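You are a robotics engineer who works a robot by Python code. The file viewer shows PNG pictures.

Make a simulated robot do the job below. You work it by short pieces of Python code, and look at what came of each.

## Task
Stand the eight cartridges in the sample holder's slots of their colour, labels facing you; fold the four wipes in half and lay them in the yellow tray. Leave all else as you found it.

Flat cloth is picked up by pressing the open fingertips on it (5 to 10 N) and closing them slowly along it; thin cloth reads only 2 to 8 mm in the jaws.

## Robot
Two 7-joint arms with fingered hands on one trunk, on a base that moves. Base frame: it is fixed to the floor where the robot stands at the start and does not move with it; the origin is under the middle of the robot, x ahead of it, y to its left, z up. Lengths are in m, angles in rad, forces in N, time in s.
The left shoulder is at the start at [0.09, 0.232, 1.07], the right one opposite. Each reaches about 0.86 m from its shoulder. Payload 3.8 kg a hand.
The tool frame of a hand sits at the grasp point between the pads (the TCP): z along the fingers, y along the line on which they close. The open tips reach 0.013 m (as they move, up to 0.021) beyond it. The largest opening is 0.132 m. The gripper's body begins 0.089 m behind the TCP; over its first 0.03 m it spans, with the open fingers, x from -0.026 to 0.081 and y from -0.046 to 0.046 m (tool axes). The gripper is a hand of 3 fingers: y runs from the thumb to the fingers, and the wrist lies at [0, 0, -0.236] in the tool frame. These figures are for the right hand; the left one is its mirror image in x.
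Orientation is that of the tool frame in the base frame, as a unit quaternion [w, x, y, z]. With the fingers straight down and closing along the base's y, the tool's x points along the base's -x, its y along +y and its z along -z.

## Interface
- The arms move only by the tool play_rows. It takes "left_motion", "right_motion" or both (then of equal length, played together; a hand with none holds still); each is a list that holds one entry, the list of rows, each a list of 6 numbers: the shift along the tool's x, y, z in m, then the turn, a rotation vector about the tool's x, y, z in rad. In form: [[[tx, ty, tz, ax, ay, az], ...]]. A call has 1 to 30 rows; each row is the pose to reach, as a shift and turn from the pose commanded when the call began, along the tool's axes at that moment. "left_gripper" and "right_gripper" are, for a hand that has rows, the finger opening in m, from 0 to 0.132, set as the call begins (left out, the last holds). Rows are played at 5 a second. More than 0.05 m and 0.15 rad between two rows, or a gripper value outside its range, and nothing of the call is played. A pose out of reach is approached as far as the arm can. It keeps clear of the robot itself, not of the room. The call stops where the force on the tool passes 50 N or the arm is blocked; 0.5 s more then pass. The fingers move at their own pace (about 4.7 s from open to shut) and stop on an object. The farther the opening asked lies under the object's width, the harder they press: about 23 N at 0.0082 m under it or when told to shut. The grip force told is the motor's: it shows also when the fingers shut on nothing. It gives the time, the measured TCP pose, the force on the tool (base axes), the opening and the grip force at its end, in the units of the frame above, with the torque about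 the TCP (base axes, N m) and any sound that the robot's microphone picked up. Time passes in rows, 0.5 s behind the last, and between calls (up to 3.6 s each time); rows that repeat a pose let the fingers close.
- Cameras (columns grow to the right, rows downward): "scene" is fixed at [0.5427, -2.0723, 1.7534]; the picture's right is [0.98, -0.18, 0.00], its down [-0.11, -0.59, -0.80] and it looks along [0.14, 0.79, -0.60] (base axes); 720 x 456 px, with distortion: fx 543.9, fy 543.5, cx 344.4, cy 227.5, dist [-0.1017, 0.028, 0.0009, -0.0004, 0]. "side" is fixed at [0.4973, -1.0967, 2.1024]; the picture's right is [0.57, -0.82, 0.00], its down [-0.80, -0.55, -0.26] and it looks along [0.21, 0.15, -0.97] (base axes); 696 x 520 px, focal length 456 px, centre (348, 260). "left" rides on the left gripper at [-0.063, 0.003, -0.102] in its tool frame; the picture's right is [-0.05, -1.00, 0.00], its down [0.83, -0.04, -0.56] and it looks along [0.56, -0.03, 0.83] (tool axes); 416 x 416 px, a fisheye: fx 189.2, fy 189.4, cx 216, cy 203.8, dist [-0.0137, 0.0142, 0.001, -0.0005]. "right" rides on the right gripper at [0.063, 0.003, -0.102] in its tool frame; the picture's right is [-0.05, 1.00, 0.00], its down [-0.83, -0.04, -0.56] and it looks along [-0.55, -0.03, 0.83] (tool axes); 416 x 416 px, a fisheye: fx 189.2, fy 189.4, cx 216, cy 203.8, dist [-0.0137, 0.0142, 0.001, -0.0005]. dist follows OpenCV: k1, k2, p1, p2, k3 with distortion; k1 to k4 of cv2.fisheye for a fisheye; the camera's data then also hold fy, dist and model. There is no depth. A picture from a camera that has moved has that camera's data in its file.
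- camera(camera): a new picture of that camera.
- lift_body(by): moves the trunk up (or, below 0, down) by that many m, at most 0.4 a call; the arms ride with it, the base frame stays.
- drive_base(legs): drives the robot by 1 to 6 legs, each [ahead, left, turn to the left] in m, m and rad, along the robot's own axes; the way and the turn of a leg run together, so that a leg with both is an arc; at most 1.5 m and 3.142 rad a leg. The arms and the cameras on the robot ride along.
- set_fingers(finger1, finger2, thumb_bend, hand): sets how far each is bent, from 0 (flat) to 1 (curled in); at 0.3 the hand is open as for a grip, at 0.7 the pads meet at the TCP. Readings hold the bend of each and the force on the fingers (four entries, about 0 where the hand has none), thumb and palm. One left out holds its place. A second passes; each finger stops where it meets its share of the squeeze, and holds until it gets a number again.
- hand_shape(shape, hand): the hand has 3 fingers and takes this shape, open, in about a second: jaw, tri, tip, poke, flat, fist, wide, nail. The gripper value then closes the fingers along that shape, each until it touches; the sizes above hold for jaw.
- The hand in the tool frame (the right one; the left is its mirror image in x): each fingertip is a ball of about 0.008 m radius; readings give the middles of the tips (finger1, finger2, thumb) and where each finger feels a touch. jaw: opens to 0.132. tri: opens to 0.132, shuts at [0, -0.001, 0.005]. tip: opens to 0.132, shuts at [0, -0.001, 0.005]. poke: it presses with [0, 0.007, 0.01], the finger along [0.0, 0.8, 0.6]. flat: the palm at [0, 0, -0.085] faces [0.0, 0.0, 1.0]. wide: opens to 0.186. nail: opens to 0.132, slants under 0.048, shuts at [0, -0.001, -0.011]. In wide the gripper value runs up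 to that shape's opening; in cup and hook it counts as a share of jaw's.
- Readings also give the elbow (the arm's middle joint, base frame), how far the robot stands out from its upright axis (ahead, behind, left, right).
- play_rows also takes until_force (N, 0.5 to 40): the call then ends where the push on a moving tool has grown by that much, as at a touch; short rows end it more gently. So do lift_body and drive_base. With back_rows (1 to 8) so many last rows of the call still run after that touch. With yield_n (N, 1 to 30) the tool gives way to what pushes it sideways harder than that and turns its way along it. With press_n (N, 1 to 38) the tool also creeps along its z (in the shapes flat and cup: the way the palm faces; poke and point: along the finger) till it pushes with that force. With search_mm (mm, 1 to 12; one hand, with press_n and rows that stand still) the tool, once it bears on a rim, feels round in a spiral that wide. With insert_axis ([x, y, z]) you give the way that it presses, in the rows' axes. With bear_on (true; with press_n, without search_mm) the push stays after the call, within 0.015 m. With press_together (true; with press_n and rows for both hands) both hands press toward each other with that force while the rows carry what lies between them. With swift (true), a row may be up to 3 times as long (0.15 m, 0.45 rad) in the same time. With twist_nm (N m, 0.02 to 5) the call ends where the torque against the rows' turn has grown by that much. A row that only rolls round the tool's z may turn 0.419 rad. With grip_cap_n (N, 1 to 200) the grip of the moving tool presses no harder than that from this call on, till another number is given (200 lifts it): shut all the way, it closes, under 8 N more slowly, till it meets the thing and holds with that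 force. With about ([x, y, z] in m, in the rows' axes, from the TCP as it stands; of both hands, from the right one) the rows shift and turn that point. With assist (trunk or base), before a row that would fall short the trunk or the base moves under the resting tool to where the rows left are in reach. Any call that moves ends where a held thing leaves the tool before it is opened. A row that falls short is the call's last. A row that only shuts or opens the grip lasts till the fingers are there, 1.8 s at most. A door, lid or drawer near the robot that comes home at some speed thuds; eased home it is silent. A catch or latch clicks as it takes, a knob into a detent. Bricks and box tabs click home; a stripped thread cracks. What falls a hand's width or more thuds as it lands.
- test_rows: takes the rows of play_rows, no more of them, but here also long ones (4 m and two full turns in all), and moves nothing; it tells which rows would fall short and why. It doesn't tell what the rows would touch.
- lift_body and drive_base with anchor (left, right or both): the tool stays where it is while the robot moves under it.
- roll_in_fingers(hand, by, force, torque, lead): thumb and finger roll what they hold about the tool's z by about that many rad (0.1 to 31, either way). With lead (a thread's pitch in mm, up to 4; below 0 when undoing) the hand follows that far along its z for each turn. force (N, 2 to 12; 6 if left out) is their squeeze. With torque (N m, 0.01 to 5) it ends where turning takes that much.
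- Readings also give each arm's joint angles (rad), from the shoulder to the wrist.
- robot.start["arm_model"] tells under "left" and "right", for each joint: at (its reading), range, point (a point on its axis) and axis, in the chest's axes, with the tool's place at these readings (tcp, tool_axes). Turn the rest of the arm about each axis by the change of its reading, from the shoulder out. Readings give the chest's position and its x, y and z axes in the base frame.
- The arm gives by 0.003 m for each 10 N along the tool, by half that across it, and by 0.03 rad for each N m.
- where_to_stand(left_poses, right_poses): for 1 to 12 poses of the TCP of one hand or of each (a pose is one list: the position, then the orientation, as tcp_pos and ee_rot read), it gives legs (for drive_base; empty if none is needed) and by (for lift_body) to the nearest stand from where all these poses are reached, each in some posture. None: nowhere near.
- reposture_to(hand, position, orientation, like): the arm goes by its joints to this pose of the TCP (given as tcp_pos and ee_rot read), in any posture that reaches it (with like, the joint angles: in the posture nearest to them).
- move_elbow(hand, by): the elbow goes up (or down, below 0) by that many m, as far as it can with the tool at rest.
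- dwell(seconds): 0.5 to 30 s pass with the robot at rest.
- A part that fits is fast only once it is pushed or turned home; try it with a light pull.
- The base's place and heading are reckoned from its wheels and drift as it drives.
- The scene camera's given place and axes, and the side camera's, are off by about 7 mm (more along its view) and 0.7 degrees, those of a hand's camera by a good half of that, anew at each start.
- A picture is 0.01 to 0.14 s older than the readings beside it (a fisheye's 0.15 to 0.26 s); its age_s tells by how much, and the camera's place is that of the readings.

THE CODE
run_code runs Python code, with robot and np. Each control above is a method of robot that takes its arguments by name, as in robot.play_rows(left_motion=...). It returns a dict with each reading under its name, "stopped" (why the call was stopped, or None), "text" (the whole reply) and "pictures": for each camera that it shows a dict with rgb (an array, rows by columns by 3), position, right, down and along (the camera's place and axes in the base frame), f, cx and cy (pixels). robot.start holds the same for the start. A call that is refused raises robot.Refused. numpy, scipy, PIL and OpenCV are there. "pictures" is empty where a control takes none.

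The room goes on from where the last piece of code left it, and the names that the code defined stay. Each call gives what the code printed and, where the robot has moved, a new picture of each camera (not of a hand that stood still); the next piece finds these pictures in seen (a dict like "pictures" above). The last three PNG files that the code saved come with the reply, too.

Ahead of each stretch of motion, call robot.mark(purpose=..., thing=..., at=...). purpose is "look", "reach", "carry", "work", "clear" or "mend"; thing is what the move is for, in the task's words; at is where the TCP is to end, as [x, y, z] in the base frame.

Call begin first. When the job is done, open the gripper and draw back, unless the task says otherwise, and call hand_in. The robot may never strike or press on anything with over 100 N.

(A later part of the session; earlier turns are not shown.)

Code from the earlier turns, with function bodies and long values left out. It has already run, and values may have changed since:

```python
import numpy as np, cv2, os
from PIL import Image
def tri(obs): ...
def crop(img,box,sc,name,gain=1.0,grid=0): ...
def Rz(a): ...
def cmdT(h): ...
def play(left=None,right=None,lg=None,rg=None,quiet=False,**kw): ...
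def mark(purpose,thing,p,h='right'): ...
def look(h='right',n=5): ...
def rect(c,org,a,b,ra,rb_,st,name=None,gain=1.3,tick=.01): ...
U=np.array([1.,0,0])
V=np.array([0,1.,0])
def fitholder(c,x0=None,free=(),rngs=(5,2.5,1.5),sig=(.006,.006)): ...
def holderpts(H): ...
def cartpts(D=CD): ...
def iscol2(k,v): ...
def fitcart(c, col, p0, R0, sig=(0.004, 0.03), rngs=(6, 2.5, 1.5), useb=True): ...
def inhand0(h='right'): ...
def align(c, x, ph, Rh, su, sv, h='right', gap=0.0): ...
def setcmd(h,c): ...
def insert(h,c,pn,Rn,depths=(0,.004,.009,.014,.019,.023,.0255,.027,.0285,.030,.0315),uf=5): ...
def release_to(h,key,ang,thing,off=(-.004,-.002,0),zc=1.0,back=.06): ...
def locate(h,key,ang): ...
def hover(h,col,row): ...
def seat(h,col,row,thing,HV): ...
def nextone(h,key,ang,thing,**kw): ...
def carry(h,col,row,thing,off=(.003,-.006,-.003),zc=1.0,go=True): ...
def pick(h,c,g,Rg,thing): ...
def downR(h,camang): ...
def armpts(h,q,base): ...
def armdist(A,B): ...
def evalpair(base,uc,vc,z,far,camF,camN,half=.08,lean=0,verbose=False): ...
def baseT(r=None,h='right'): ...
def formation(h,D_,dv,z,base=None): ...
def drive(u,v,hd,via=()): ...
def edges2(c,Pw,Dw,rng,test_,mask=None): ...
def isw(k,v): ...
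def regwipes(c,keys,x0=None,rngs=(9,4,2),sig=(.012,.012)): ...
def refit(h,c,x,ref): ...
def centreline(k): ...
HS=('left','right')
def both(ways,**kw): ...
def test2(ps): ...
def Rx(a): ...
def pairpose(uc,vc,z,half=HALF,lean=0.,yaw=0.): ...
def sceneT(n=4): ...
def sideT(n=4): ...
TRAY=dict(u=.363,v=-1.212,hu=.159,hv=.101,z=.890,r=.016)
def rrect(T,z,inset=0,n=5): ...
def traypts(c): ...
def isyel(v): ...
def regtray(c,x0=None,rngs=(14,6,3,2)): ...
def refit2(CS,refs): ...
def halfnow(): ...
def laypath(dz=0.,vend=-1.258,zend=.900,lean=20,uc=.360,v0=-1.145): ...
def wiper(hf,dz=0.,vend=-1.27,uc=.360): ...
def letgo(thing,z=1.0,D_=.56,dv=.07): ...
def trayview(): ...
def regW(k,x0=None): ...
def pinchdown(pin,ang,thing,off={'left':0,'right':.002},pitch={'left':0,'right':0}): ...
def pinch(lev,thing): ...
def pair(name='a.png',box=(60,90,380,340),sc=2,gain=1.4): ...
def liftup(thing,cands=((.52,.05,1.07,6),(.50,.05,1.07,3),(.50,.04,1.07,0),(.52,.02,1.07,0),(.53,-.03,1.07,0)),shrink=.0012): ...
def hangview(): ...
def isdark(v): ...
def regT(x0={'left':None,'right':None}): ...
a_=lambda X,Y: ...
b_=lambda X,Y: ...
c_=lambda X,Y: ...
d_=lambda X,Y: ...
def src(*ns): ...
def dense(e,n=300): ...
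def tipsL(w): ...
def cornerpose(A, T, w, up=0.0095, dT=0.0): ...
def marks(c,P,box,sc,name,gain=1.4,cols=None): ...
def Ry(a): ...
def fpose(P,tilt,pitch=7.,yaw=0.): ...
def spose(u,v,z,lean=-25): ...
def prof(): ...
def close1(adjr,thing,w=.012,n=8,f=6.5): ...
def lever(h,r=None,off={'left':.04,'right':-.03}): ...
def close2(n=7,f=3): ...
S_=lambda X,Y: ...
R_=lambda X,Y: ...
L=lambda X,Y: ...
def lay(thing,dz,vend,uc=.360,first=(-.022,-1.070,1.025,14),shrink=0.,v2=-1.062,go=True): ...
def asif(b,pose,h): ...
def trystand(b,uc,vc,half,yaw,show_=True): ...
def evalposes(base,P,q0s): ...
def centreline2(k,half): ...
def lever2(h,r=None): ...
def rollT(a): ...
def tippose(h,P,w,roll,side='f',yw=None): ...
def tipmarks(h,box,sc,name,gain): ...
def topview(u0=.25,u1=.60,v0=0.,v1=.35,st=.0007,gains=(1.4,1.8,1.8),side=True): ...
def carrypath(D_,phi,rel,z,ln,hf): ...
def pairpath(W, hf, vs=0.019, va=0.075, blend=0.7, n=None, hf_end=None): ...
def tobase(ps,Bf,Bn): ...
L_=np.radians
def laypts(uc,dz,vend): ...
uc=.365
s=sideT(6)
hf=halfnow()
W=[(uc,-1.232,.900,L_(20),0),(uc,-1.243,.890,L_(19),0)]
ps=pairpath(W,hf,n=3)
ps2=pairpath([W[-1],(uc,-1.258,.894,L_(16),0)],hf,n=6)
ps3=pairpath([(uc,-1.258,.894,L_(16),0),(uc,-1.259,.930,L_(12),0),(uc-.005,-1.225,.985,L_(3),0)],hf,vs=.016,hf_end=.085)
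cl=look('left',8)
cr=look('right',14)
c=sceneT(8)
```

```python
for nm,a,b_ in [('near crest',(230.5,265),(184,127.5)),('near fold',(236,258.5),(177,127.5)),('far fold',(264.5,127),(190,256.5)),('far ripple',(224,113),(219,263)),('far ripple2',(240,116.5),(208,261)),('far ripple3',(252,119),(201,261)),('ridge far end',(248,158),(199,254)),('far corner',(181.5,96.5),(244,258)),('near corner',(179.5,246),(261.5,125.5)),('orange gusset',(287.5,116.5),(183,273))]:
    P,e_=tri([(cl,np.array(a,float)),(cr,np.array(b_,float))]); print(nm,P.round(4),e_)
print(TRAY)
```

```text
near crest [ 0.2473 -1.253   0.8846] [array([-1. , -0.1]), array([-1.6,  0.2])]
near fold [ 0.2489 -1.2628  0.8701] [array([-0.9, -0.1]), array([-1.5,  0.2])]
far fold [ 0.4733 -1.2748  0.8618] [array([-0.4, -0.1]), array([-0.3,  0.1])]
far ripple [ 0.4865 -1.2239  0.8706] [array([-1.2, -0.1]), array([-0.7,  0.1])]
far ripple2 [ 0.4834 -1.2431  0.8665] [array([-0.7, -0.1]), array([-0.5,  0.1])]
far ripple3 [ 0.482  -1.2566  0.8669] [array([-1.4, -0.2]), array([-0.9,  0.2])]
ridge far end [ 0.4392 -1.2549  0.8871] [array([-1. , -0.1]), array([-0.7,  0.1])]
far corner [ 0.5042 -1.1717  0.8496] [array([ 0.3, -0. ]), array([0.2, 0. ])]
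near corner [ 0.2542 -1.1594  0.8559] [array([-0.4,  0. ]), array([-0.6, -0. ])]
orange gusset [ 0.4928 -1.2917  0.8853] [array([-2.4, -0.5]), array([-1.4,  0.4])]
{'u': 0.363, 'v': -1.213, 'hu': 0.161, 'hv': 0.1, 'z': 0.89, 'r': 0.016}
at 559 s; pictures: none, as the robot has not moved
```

```python
ways={'left':[(np.array([.40,-1.20,1.04]),cmdT('left')[1]),(np.array([.25,-1.12,1.08]),Rz(L_(15))@cmdT('left')[1])],
      'right':[(np.array([.235,-1.235,1.035]),cmdT('right')[1]),(np.array([.13,-1.30,1.07]),Rz(L_(20))@cmdT('right')[1])]}
ps=both(ways,vs=.025,blend=.7); print(len(ps['left']))
if test2(ps):
    mark('clear','teal wipe',ps['left'][-1][0],'left'); r=play(**ps,lg=.11,rg=.11)
```

```text
12
t 561.6 stopped None
left tcp [ 0.25   -1.1202  1.0796] err [-0.     -0.0002 -0.0004] [-0.002  0.     0.002] F [-0.8 -0.3  0. ] M [ 0.06 -0.13  0.02] gap 0.1104 grip 0.0
   q [2.697, 1.484, -1.522, 1.948, -0.913, 1.874, 0.288] elbow [ 0.24 -0.85  1.22] ff [0.0, 0.0, 0.1, 0.0, 0.1, 0.0] tips [[-0.0119, 0.0636, 0.006], [0.0119, 0.0615, 0.0067], [-0.0006, -0.0637, 0.0039]]
right tcp [ 0.1304 -1.3005  1.0696] err [ 0.0004 -0.0005 -0.0004] [ 0.003 -0.003 -0.004] F [-0.3  0.   0.1] M [ 0.   -0.05 -0.01] gap 0.1085 grip 0.0
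   q [2.602, 0.806, -1.311, 1.712, -0.929, 1.674, 2.274] elbow [-0.03 -1.55  1.25] ff [0.1, 0.0, 0.0, 0.0, 0.0, 0.0] tips [[0.0114, 0.0614, 0.0046], [-0.012, 0.0629, 0.0045], [0.0002, -0.0638, 0.0045]]
   ["left joints allow a turn about the tool's z of: [3.316, -2.793]", "right joints allow a turn about the tool's z of: [0.873, -5.411]", 'stops so far: 2']
at 562 s; pictures: scene, right, left, side
```

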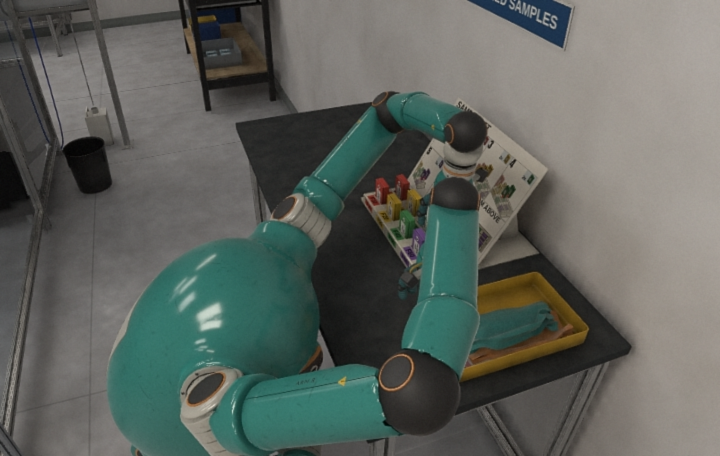

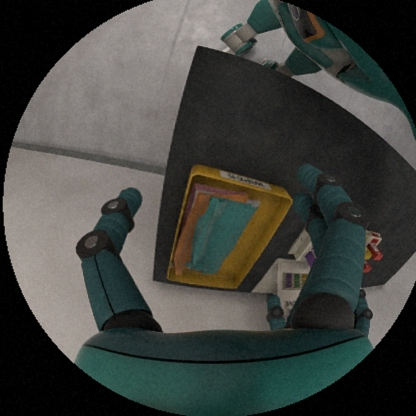

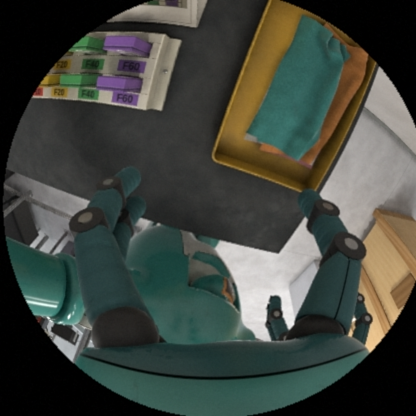

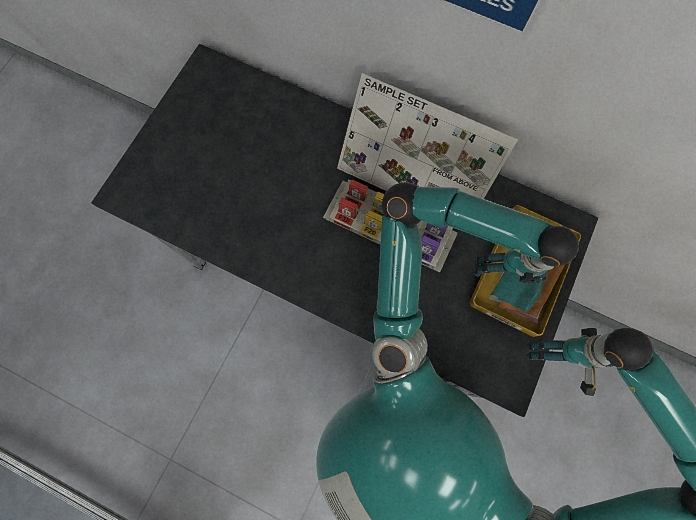

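```python
c=sceneT(6); s=sideT(6); cl=look('left',6); cr=look('right',10)
st=robot.start['pictures']
def up(img,box,sc,g): return np.clip(cv2.resize(img[box[1]:box[3],box[0]:box[2]],None,fx=sc,fy=sc,interpolation=cv2.INTER_CUBIC)*g,0,255).astype(np.uint8)
Image.fromarray(np.concatenate([up(st['scene']['rgb'],(330,85,640,400),2.5,1.4),up(c['rgb'],(330,85,640,400),2.5,1.4)],1)).save('a.png')
Image.fromarray(np.concatenate([up(st['side']['rgb'],(300,60,610,350),2.5,1.4),up(s['rgb'],(300,60,610,350),2.5,1.4)],1)).save('b.png')
Image.fromarray(np.concatenate([up(cl['rgb'],(20,0,390,200),2.5,1.3),up(cr['rgb'],(150,130,335,330),2.5,1.9)],1)).save('c.png')
```

```text
at 562 s; pictures: a.png, b.png, c.png
```

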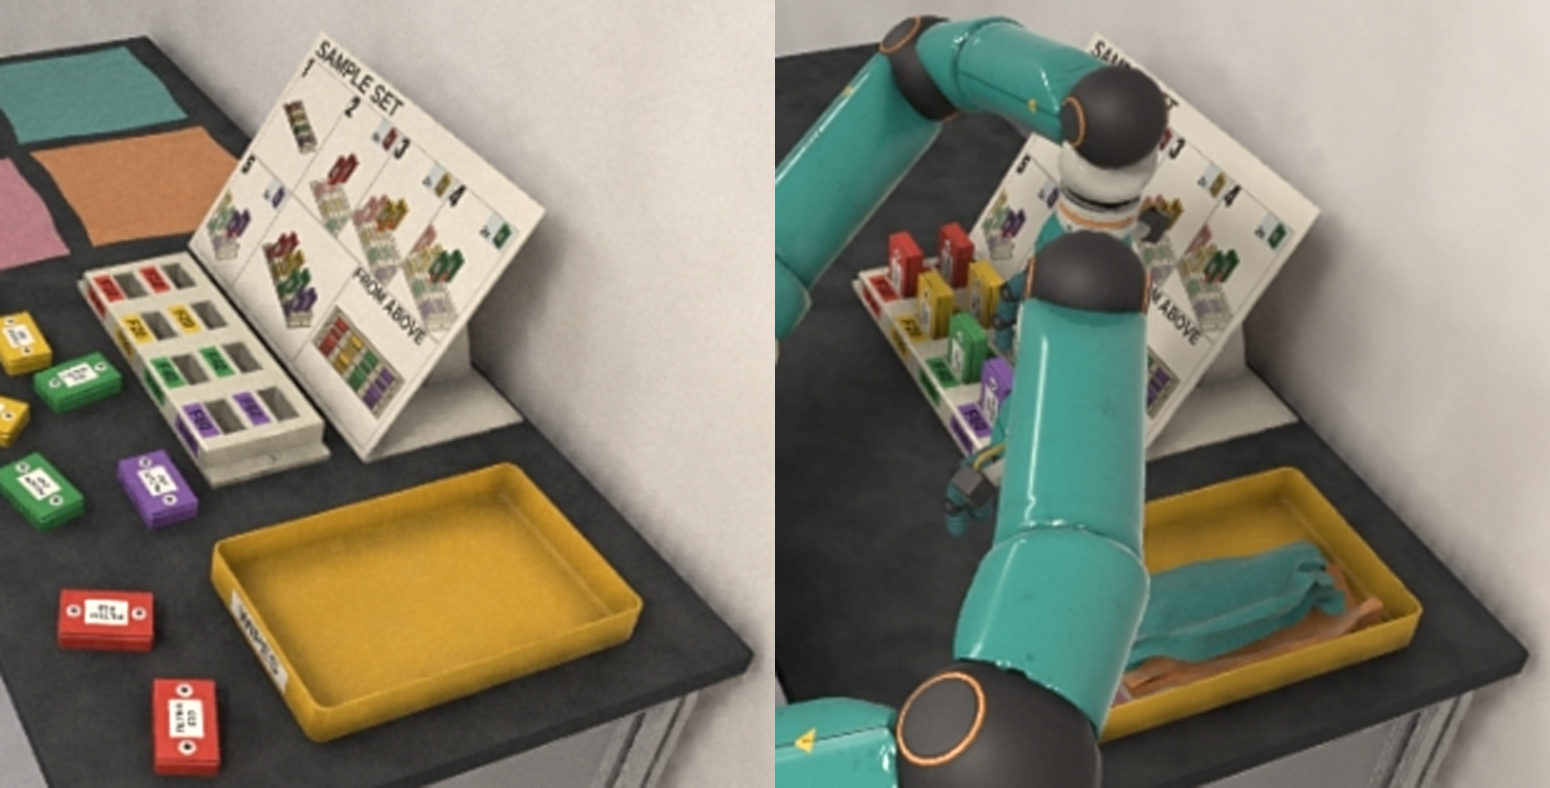

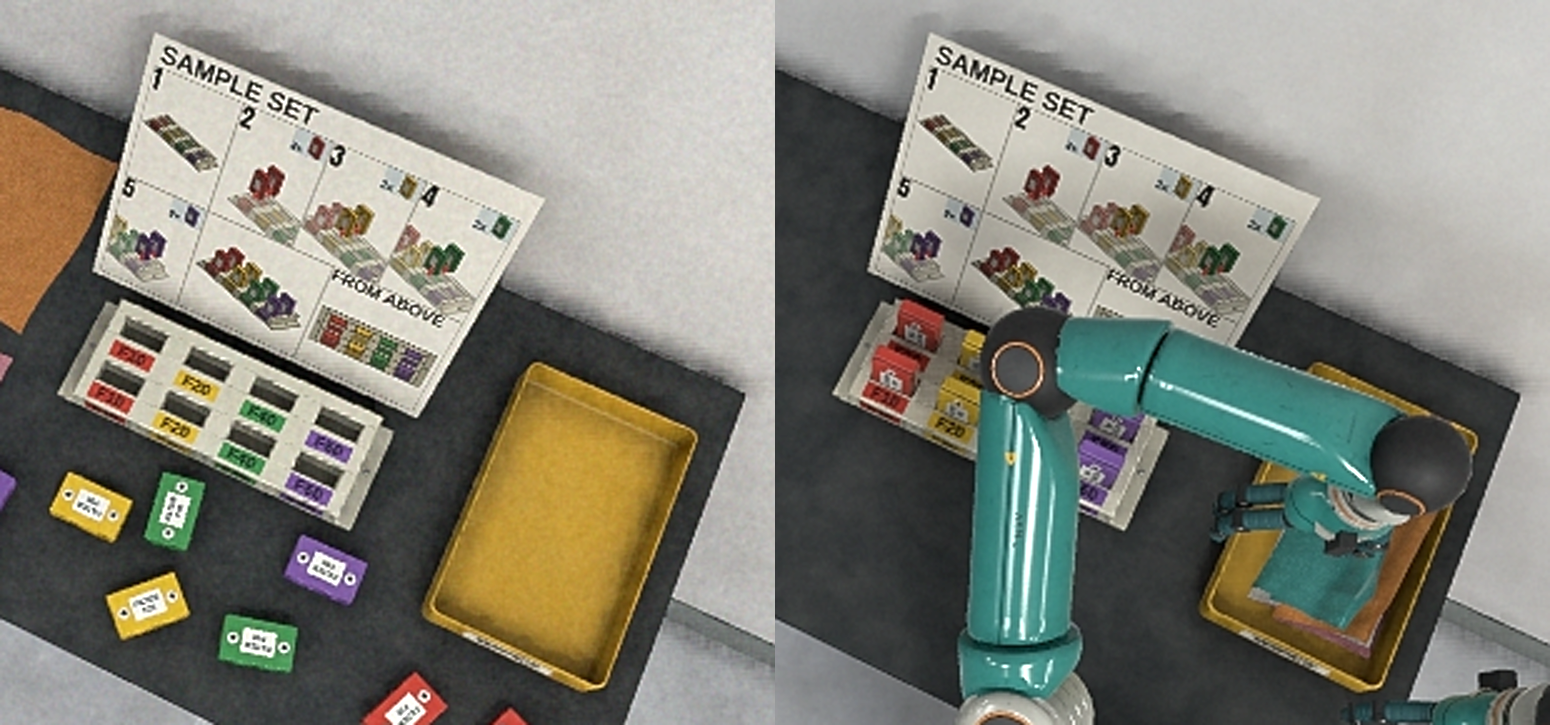

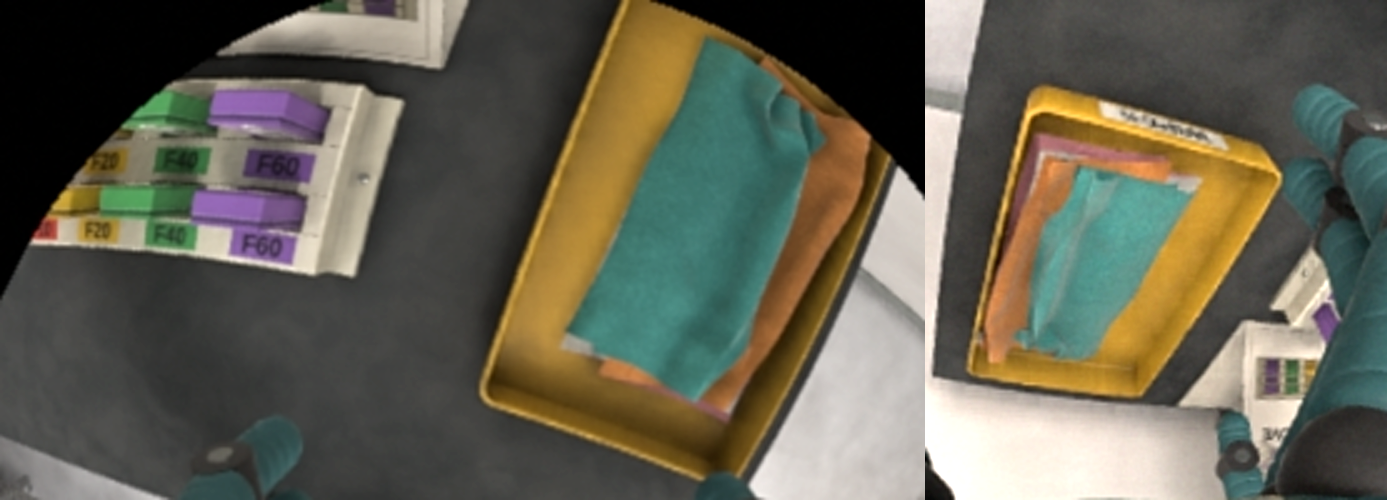

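Request:
hand_in()

```text
Handed in.
```

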